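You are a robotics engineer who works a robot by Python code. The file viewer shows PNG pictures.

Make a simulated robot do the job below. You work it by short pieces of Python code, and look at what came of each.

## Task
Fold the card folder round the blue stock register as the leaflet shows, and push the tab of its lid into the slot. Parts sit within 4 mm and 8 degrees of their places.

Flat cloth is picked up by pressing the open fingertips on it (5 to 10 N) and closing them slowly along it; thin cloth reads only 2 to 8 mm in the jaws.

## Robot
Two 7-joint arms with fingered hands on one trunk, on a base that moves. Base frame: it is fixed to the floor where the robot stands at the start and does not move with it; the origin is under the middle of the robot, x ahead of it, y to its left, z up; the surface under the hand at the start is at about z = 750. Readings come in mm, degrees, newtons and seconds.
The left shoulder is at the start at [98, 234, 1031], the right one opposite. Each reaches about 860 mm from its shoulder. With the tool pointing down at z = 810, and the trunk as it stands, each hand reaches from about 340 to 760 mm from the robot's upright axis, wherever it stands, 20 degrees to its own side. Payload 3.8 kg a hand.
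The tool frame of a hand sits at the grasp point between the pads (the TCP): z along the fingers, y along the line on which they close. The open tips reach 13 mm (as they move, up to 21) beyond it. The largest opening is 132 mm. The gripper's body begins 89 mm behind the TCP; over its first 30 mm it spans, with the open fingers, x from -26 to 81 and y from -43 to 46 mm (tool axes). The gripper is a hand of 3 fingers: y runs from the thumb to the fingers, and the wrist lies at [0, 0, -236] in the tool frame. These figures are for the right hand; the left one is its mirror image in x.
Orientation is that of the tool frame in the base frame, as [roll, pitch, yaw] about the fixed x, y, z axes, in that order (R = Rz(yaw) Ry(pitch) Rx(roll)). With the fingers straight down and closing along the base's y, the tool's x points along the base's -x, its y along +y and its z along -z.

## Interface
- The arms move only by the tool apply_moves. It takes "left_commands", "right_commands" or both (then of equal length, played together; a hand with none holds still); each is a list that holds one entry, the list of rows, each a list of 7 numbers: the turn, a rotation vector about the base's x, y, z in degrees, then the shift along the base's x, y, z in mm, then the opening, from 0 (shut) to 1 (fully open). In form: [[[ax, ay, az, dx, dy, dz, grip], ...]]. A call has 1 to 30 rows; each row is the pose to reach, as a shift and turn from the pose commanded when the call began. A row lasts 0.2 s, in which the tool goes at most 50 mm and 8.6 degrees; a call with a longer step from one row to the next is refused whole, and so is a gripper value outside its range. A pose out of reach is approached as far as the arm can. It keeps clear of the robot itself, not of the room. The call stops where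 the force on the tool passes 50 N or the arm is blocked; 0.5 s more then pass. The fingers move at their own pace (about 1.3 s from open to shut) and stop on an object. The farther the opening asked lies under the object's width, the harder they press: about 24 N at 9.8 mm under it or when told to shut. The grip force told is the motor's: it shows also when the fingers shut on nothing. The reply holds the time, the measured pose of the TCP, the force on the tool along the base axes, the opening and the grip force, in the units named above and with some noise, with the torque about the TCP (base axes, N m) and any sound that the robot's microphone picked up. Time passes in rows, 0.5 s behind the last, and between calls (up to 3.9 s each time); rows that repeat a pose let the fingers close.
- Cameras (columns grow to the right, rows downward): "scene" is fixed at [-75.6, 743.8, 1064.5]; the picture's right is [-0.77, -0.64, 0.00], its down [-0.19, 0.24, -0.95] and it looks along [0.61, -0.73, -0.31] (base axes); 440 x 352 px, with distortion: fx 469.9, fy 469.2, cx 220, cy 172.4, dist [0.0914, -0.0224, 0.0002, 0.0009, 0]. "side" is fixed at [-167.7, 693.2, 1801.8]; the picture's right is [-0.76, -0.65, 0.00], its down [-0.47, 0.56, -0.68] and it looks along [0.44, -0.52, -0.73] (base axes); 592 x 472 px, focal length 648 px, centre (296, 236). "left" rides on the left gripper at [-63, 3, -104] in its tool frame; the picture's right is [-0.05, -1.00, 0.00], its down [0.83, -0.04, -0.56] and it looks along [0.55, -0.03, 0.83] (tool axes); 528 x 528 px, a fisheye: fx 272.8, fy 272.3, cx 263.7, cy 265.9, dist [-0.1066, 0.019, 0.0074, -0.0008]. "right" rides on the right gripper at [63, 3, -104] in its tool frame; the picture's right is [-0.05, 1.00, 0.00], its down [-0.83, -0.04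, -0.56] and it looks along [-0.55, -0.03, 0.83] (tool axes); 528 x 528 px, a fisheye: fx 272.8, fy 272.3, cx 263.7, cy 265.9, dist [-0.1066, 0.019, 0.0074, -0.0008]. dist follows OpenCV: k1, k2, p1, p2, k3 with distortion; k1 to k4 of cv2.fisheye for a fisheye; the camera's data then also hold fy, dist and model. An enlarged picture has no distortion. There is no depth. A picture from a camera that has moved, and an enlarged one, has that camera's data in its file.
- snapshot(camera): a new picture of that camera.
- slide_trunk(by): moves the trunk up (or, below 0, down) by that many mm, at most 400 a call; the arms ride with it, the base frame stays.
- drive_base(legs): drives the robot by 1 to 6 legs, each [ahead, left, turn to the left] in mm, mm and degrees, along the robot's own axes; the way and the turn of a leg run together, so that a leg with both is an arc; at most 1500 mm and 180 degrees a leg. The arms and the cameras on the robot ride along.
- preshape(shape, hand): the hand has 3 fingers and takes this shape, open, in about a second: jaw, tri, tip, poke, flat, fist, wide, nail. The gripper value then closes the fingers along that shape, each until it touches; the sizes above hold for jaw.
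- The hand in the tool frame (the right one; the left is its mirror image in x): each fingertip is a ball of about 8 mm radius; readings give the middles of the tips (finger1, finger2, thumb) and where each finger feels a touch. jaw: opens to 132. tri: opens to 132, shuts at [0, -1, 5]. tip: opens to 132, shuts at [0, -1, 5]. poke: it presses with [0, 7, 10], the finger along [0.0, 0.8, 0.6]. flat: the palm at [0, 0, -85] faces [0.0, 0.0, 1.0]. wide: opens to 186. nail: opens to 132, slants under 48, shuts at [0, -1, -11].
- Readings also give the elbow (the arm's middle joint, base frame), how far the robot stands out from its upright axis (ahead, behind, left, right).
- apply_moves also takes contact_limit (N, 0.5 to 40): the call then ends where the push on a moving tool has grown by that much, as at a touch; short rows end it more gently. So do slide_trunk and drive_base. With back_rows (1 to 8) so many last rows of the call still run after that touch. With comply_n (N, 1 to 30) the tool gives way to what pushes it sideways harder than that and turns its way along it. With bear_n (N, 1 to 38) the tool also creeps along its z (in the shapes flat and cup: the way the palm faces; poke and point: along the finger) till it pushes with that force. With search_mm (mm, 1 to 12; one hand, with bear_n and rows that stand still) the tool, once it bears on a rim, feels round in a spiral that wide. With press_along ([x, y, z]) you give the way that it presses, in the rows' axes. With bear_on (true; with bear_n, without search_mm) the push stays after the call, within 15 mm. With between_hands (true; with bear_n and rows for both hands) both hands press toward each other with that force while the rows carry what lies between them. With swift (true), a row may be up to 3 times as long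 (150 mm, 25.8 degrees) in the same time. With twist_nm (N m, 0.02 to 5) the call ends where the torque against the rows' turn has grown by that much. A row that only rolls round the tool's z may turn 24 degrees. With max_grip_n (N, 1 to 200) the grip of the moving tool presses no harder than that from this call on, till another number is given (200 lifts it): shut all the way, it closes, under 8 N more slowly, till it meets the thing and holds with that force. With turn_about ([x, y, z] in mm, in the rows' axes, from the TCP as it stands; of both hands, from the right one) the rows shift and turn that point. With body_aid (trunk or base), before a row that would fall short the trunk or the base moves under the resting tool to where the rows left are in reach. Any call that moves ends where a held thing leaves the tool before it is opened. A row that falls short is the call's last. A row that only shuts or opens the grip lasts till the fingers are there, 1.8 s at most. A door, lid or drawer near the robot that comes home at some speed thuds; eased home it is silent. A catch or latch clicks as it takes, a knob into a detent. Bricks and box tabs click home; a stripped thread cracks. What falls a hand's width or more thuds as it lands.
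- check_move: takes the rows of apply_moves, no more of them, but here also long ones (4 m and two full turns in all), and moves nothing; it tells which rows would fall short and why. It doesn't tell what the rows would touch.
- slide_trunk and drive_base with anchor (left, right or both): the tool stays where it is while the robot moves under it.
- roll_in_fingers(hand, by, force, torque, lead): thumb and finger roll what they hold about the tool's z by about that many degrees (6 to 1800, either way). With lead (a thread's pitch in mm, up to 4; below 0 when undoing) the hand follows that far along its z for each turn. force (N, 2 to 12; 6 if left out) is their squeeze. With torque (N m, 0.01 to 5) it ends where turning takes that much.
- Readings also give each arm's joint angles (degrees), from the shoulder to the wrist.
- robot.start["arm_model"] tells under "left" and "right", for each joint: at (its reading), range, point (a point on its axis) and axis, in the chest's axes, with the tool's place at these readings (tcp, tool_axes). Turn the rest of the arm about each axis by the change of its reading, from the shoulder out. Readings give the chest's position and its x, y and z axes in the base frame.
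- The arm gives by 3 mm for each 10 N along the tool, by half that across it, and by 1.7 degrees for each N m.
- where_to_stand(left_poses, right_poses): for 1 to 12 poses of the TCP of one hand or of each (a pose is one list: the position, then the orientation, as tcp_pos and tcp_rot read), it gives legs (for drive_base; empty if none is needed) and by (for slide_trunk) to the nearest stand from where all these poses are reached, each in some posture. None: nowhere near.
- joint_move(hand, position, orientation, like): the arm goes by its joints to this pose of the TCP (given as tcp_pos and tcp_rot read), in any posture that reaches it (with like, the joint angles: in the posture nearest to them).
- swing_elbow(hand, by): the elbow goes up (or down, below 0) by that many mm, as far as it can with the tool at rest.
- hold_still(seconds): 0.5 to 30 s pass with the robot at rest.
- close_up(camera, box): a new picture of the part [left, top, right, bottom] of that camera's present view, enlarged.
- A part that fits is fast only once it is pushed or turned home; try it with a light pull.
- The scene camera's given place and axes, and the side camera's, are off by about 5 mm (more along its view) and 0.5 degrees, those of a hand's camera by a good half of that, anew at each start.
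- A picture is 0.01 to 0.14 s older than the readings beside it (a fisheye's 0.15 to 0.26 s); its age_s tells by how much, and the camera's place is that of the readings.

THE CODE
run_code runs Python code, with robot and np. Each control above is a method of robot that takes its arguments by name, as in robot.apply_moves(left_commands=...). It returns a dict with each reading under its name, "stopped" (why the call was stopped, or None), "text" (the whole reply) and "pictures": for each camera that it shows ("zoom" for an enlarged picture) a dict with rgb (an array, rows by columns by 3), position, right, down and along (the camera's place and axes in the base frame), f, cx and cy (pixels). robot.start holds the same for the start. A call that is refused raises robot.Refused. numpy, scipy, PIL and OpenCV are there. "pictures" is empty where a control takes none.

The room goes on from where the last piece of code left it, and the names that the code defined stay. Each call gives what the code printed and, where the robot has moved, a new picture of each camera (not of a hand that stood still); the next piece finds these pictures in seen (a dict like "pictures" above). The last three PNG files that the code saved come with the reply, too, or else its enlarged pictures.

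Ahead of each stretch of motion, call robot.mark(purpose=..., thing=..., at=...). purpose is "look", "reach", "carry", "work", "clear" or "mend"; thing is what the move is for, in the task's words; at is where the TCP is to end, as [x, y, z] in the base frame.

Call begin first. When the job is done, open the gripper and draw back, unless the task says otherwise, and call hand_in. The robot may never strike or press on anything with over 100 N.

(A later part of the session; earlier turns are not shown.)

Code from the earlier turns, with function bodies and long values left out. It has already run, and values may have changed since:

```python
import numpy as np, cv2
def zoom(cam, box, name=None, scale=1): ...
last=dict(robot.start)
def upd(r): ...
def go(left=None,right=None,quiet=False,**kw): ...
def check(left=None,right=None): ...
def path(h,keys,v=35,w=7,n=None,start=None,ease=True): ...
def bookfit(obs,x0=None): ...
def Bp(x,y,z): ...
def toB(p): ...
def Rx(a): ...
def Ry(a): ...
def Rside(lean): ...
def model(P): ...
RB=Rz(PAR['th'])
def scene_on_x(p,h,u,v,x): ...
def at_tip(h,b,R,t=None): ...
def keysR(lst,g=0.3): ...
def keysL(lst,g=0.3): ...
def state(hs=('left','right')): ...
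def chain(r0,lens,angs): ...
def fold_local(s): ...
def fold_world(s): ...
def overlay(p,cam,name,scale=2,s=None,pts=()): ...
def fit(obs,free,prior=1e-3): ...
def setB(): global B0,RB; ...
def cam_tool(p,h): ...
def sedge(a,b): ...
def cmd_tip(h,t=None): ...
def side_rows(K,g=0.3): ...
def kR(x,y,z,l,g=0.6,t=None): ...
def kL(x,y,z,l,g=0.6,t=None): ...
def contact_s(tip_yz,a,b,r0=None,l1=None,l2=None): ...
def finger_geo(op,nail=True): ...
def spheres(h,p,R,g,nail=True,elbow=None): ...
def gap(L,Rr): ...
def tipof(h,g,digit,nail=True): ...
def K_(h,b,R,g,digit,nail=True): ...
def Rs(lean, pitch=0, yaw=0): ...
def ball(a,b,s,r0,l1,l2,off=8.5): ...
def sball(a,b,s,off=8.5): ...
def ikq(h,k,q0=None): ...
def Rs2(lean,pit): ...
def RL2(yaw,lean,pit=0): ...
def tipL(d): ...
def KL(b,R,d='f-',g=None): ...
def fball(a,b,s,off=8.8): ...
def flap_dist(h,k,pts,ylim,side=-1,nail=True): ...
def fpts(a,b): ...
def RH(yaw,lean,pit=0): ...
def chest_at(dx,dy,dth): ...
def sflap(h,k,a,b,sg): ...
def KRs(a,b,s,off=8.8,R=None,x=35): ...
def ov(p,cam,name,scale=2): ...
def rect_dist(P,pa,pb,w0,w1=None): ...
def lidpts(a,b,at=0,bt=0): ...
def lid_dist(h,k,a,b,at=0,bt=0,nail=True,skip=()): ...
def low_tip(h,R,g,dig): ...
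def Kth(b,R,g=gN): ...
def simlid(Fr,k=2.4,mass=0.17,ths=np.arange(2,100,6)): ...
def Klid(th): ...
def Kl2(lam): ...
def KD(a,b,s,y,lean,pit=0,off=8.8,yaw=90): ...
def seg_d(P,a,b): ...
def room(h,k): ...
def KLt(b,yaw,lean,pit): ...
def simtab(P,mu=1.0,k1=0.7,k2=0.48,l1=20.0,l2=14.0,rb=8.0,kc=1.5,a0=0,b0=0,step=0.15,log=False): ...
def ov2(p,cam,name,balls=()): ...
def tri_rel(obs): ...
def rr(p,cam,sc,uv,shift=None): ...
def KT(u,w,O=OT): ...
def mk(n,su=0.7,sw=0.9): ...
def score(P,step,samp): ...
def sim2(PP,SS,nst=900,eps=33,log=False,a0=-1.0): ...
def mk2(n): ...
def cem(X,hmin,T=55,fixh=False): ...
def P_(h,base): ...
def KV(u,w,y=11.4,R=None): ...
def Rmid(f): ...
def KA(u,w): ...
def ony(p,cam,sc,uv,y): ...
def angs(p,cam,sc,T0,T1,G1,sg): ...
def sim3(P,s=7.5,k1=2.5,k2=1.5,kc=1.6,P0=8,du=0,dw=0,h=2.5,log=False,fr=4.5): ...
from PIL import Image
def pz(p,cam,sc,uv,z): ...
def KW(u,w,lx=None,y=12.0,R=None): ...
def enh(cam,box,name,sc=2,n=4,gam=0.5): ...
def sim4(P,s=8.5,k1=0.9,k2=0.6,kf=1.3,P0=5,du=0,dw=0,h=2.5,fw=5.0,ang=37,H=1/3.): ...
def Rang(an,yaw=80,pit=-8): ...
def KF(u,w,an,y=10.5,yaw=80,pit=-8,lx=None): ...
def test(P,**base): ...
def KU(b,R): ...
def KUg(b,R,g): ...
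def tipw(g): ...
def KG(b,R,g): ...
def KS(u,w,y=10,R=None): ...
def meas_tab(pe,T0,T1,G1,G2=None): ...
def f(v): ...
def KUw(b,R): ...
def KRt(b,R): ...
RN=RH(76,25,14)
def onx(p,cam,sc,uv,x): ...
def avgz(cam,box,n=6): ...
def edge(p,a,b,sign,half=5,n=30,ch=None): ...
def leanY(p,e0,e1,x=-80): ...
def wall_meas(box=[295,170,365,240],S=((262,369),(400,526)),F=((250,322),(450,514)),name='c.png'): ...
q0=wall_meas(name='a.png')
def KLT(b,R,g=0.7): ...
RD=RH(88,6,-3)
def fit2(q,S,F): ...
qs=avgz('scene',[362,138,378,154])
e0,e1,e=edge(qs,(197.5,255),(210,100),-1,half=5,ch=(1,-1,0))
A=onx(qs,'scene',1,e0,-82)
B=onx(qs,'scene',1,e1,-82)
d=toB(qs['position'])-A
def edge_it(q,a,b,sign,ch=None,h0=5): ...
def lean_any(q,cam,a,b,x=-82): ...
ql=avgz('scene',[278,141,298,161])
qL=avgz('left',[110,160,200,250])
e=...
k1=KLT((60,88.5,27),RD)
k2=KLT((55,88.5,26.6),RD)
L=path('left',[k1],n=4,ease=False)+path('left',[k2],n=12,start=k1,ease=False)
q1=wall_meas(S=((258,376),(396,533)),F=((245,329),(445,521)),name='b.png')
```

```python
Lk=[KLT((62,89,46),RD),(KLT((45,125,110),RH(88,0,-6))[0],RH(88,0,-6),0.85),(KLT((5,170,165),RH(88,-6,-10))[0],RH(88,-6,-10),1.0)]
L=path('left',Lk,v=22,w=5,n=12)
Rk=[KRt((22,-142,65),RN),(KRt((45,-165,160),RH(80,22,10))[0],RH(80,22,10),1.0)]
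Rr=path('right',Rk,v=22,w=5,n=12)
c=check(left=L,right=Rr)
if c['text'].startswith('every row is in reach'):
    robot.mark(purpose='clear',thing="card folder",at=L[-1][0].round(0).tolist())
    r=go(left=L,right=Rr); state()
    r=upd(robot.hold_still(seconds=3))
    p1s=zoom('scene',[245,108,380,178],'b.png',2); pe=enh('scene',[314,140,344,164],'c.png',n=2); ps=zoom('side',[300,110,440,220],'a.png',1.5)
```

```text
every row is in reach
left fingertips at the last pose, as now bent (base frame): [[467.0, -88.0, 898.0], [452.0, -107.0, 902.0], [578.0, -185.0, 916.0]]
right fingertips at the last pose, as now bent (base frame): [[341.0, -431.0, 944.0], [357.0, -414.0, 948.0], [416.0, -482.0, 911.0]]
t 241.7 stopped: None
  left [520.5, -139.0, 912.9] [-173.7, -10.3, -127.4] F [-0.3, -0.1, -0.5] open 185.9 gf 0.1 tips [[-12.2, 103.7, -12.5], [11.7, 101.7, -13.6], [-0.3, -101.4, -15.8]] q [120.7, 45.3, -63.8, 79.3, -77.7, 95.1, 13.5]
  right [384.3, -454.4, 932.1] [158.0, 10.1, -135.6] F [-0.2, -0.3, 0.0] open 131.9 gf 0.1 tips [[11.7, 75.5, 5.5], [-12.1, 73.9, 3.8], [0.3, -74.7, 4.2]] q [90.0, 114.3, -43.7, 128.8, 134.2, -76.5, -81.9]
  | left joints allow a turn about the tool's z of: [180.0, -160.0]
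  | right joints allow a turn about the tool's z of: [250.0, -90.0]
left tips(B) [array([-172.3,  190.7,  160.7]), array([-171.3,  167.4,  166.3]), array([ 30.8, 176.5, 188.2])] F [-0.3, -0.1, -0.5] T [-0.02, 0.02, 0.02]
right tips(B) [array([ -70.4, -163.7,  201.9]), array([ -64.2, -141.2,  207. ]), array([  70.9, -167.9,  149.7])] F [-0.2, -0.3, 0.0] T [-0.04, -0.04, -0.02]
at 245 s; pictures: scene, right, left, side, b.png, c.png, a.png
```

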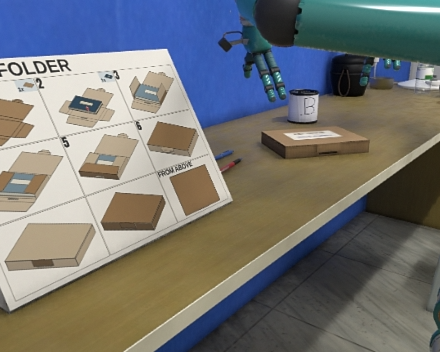

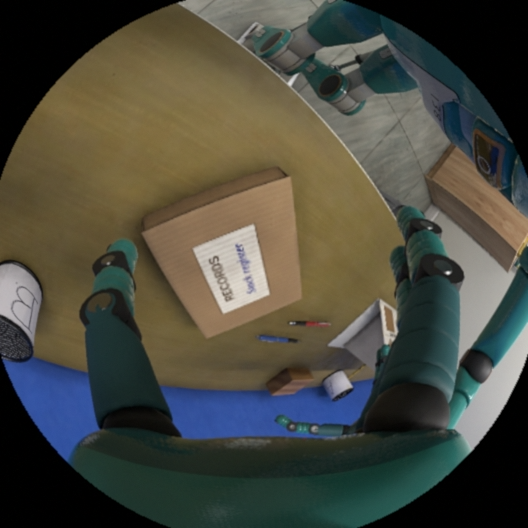

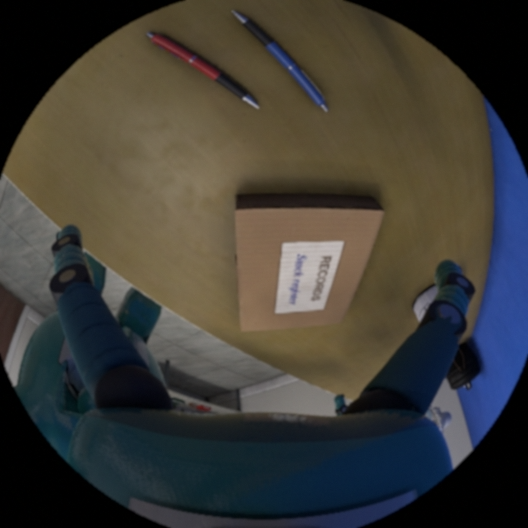

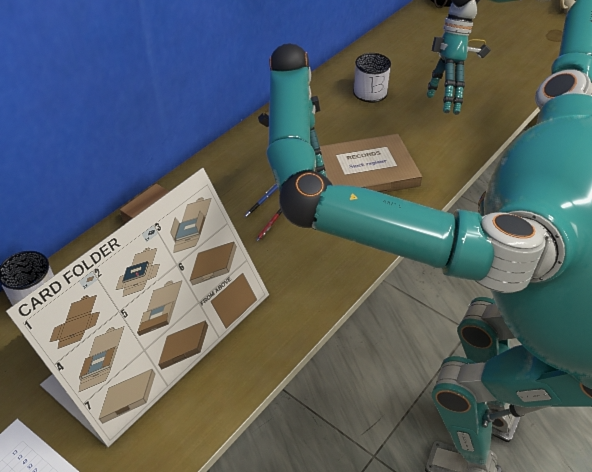

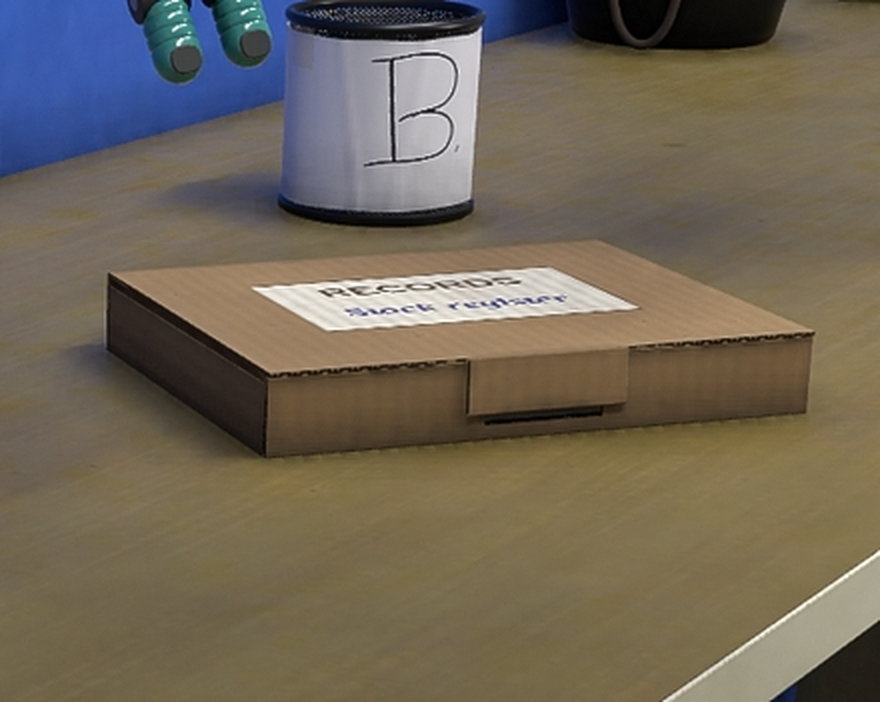

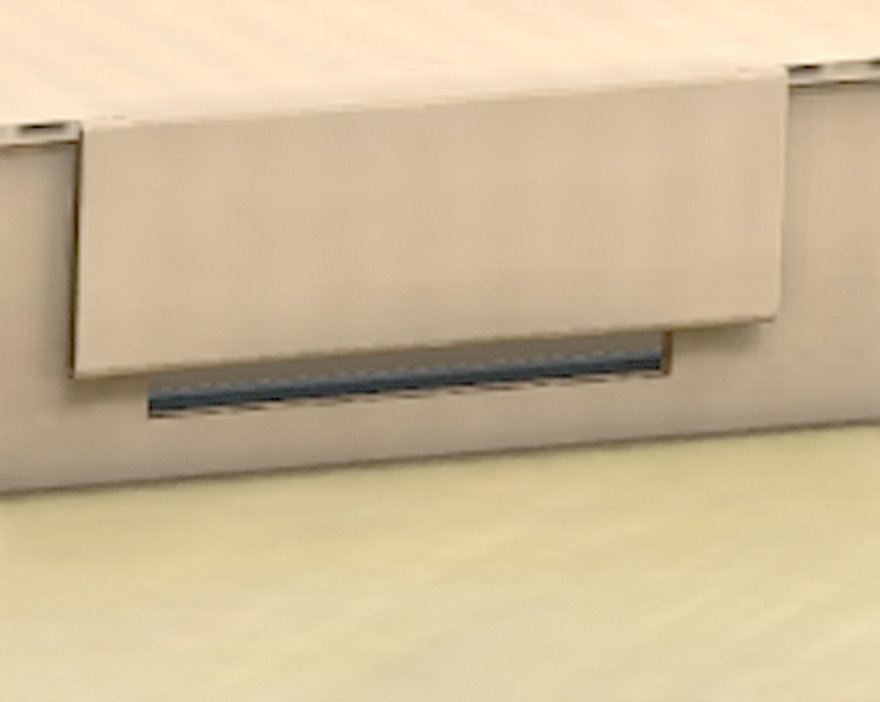

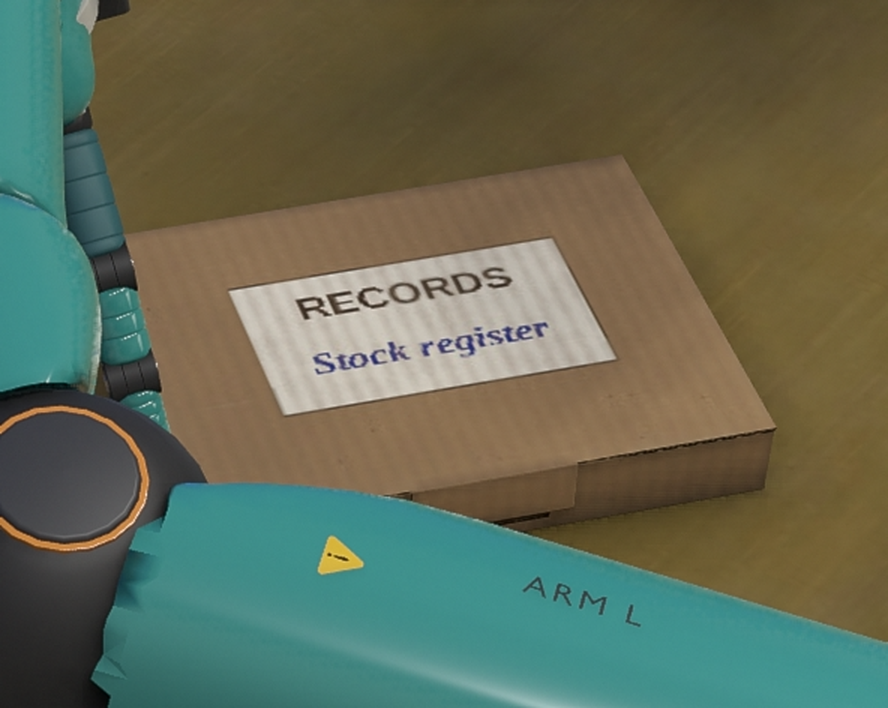

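```python
q=avgz('right',[250,150,310,210]); a=(np.clip(q['rgb']/np.percentile(q['rgb'],99),0,1)**0.7*255).astype('uint8'); Image.fromarray(a).resize((792,792),Image.LANCZOS).save('a.png')
s0=robot.start['pictures']; W=Image.new('RGB',(1184,824))
for i,c in enumerate(('side','scene')):
    W.paste(Image.fromarray(s0[c]['rgb'].astype('uint8')),(0,472*i)); W.paste(Image.fromarray(robot.snapshot(camera=c)['pictures'][c]['rgb'].astype('uint8')),(592,472*i))
W.save('b.png')
```

```text
at 245 s; pictures: a.png, b.png
```

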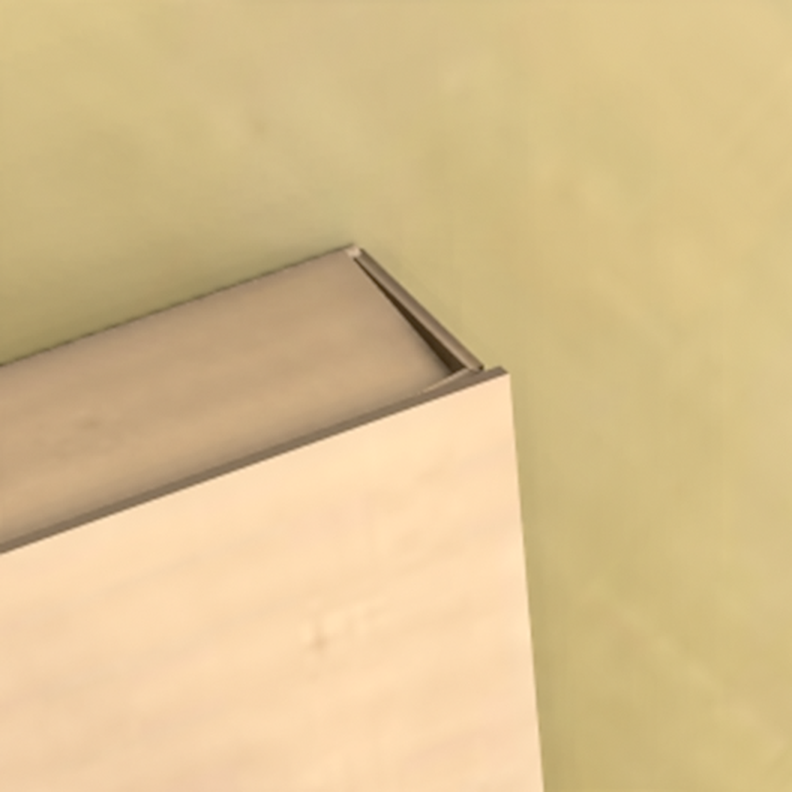

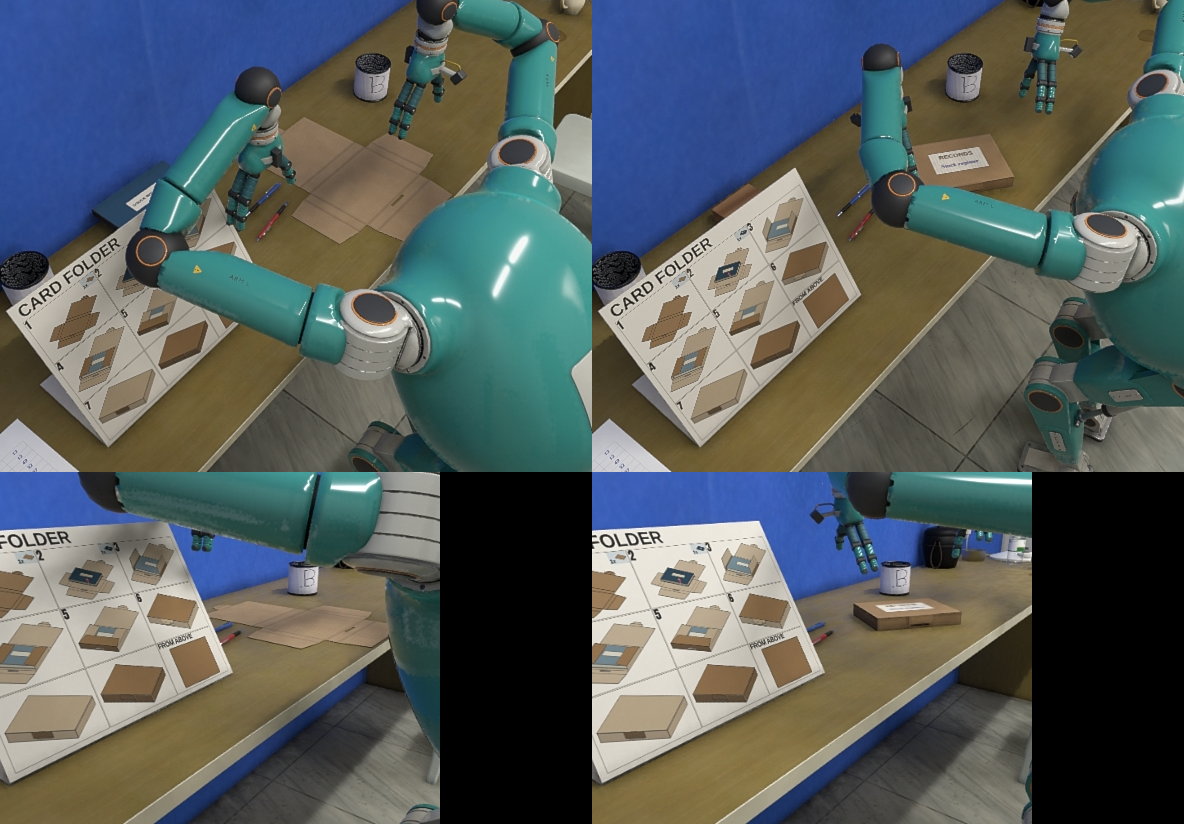

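Request:
hand_in()

```text
Handed in.
```

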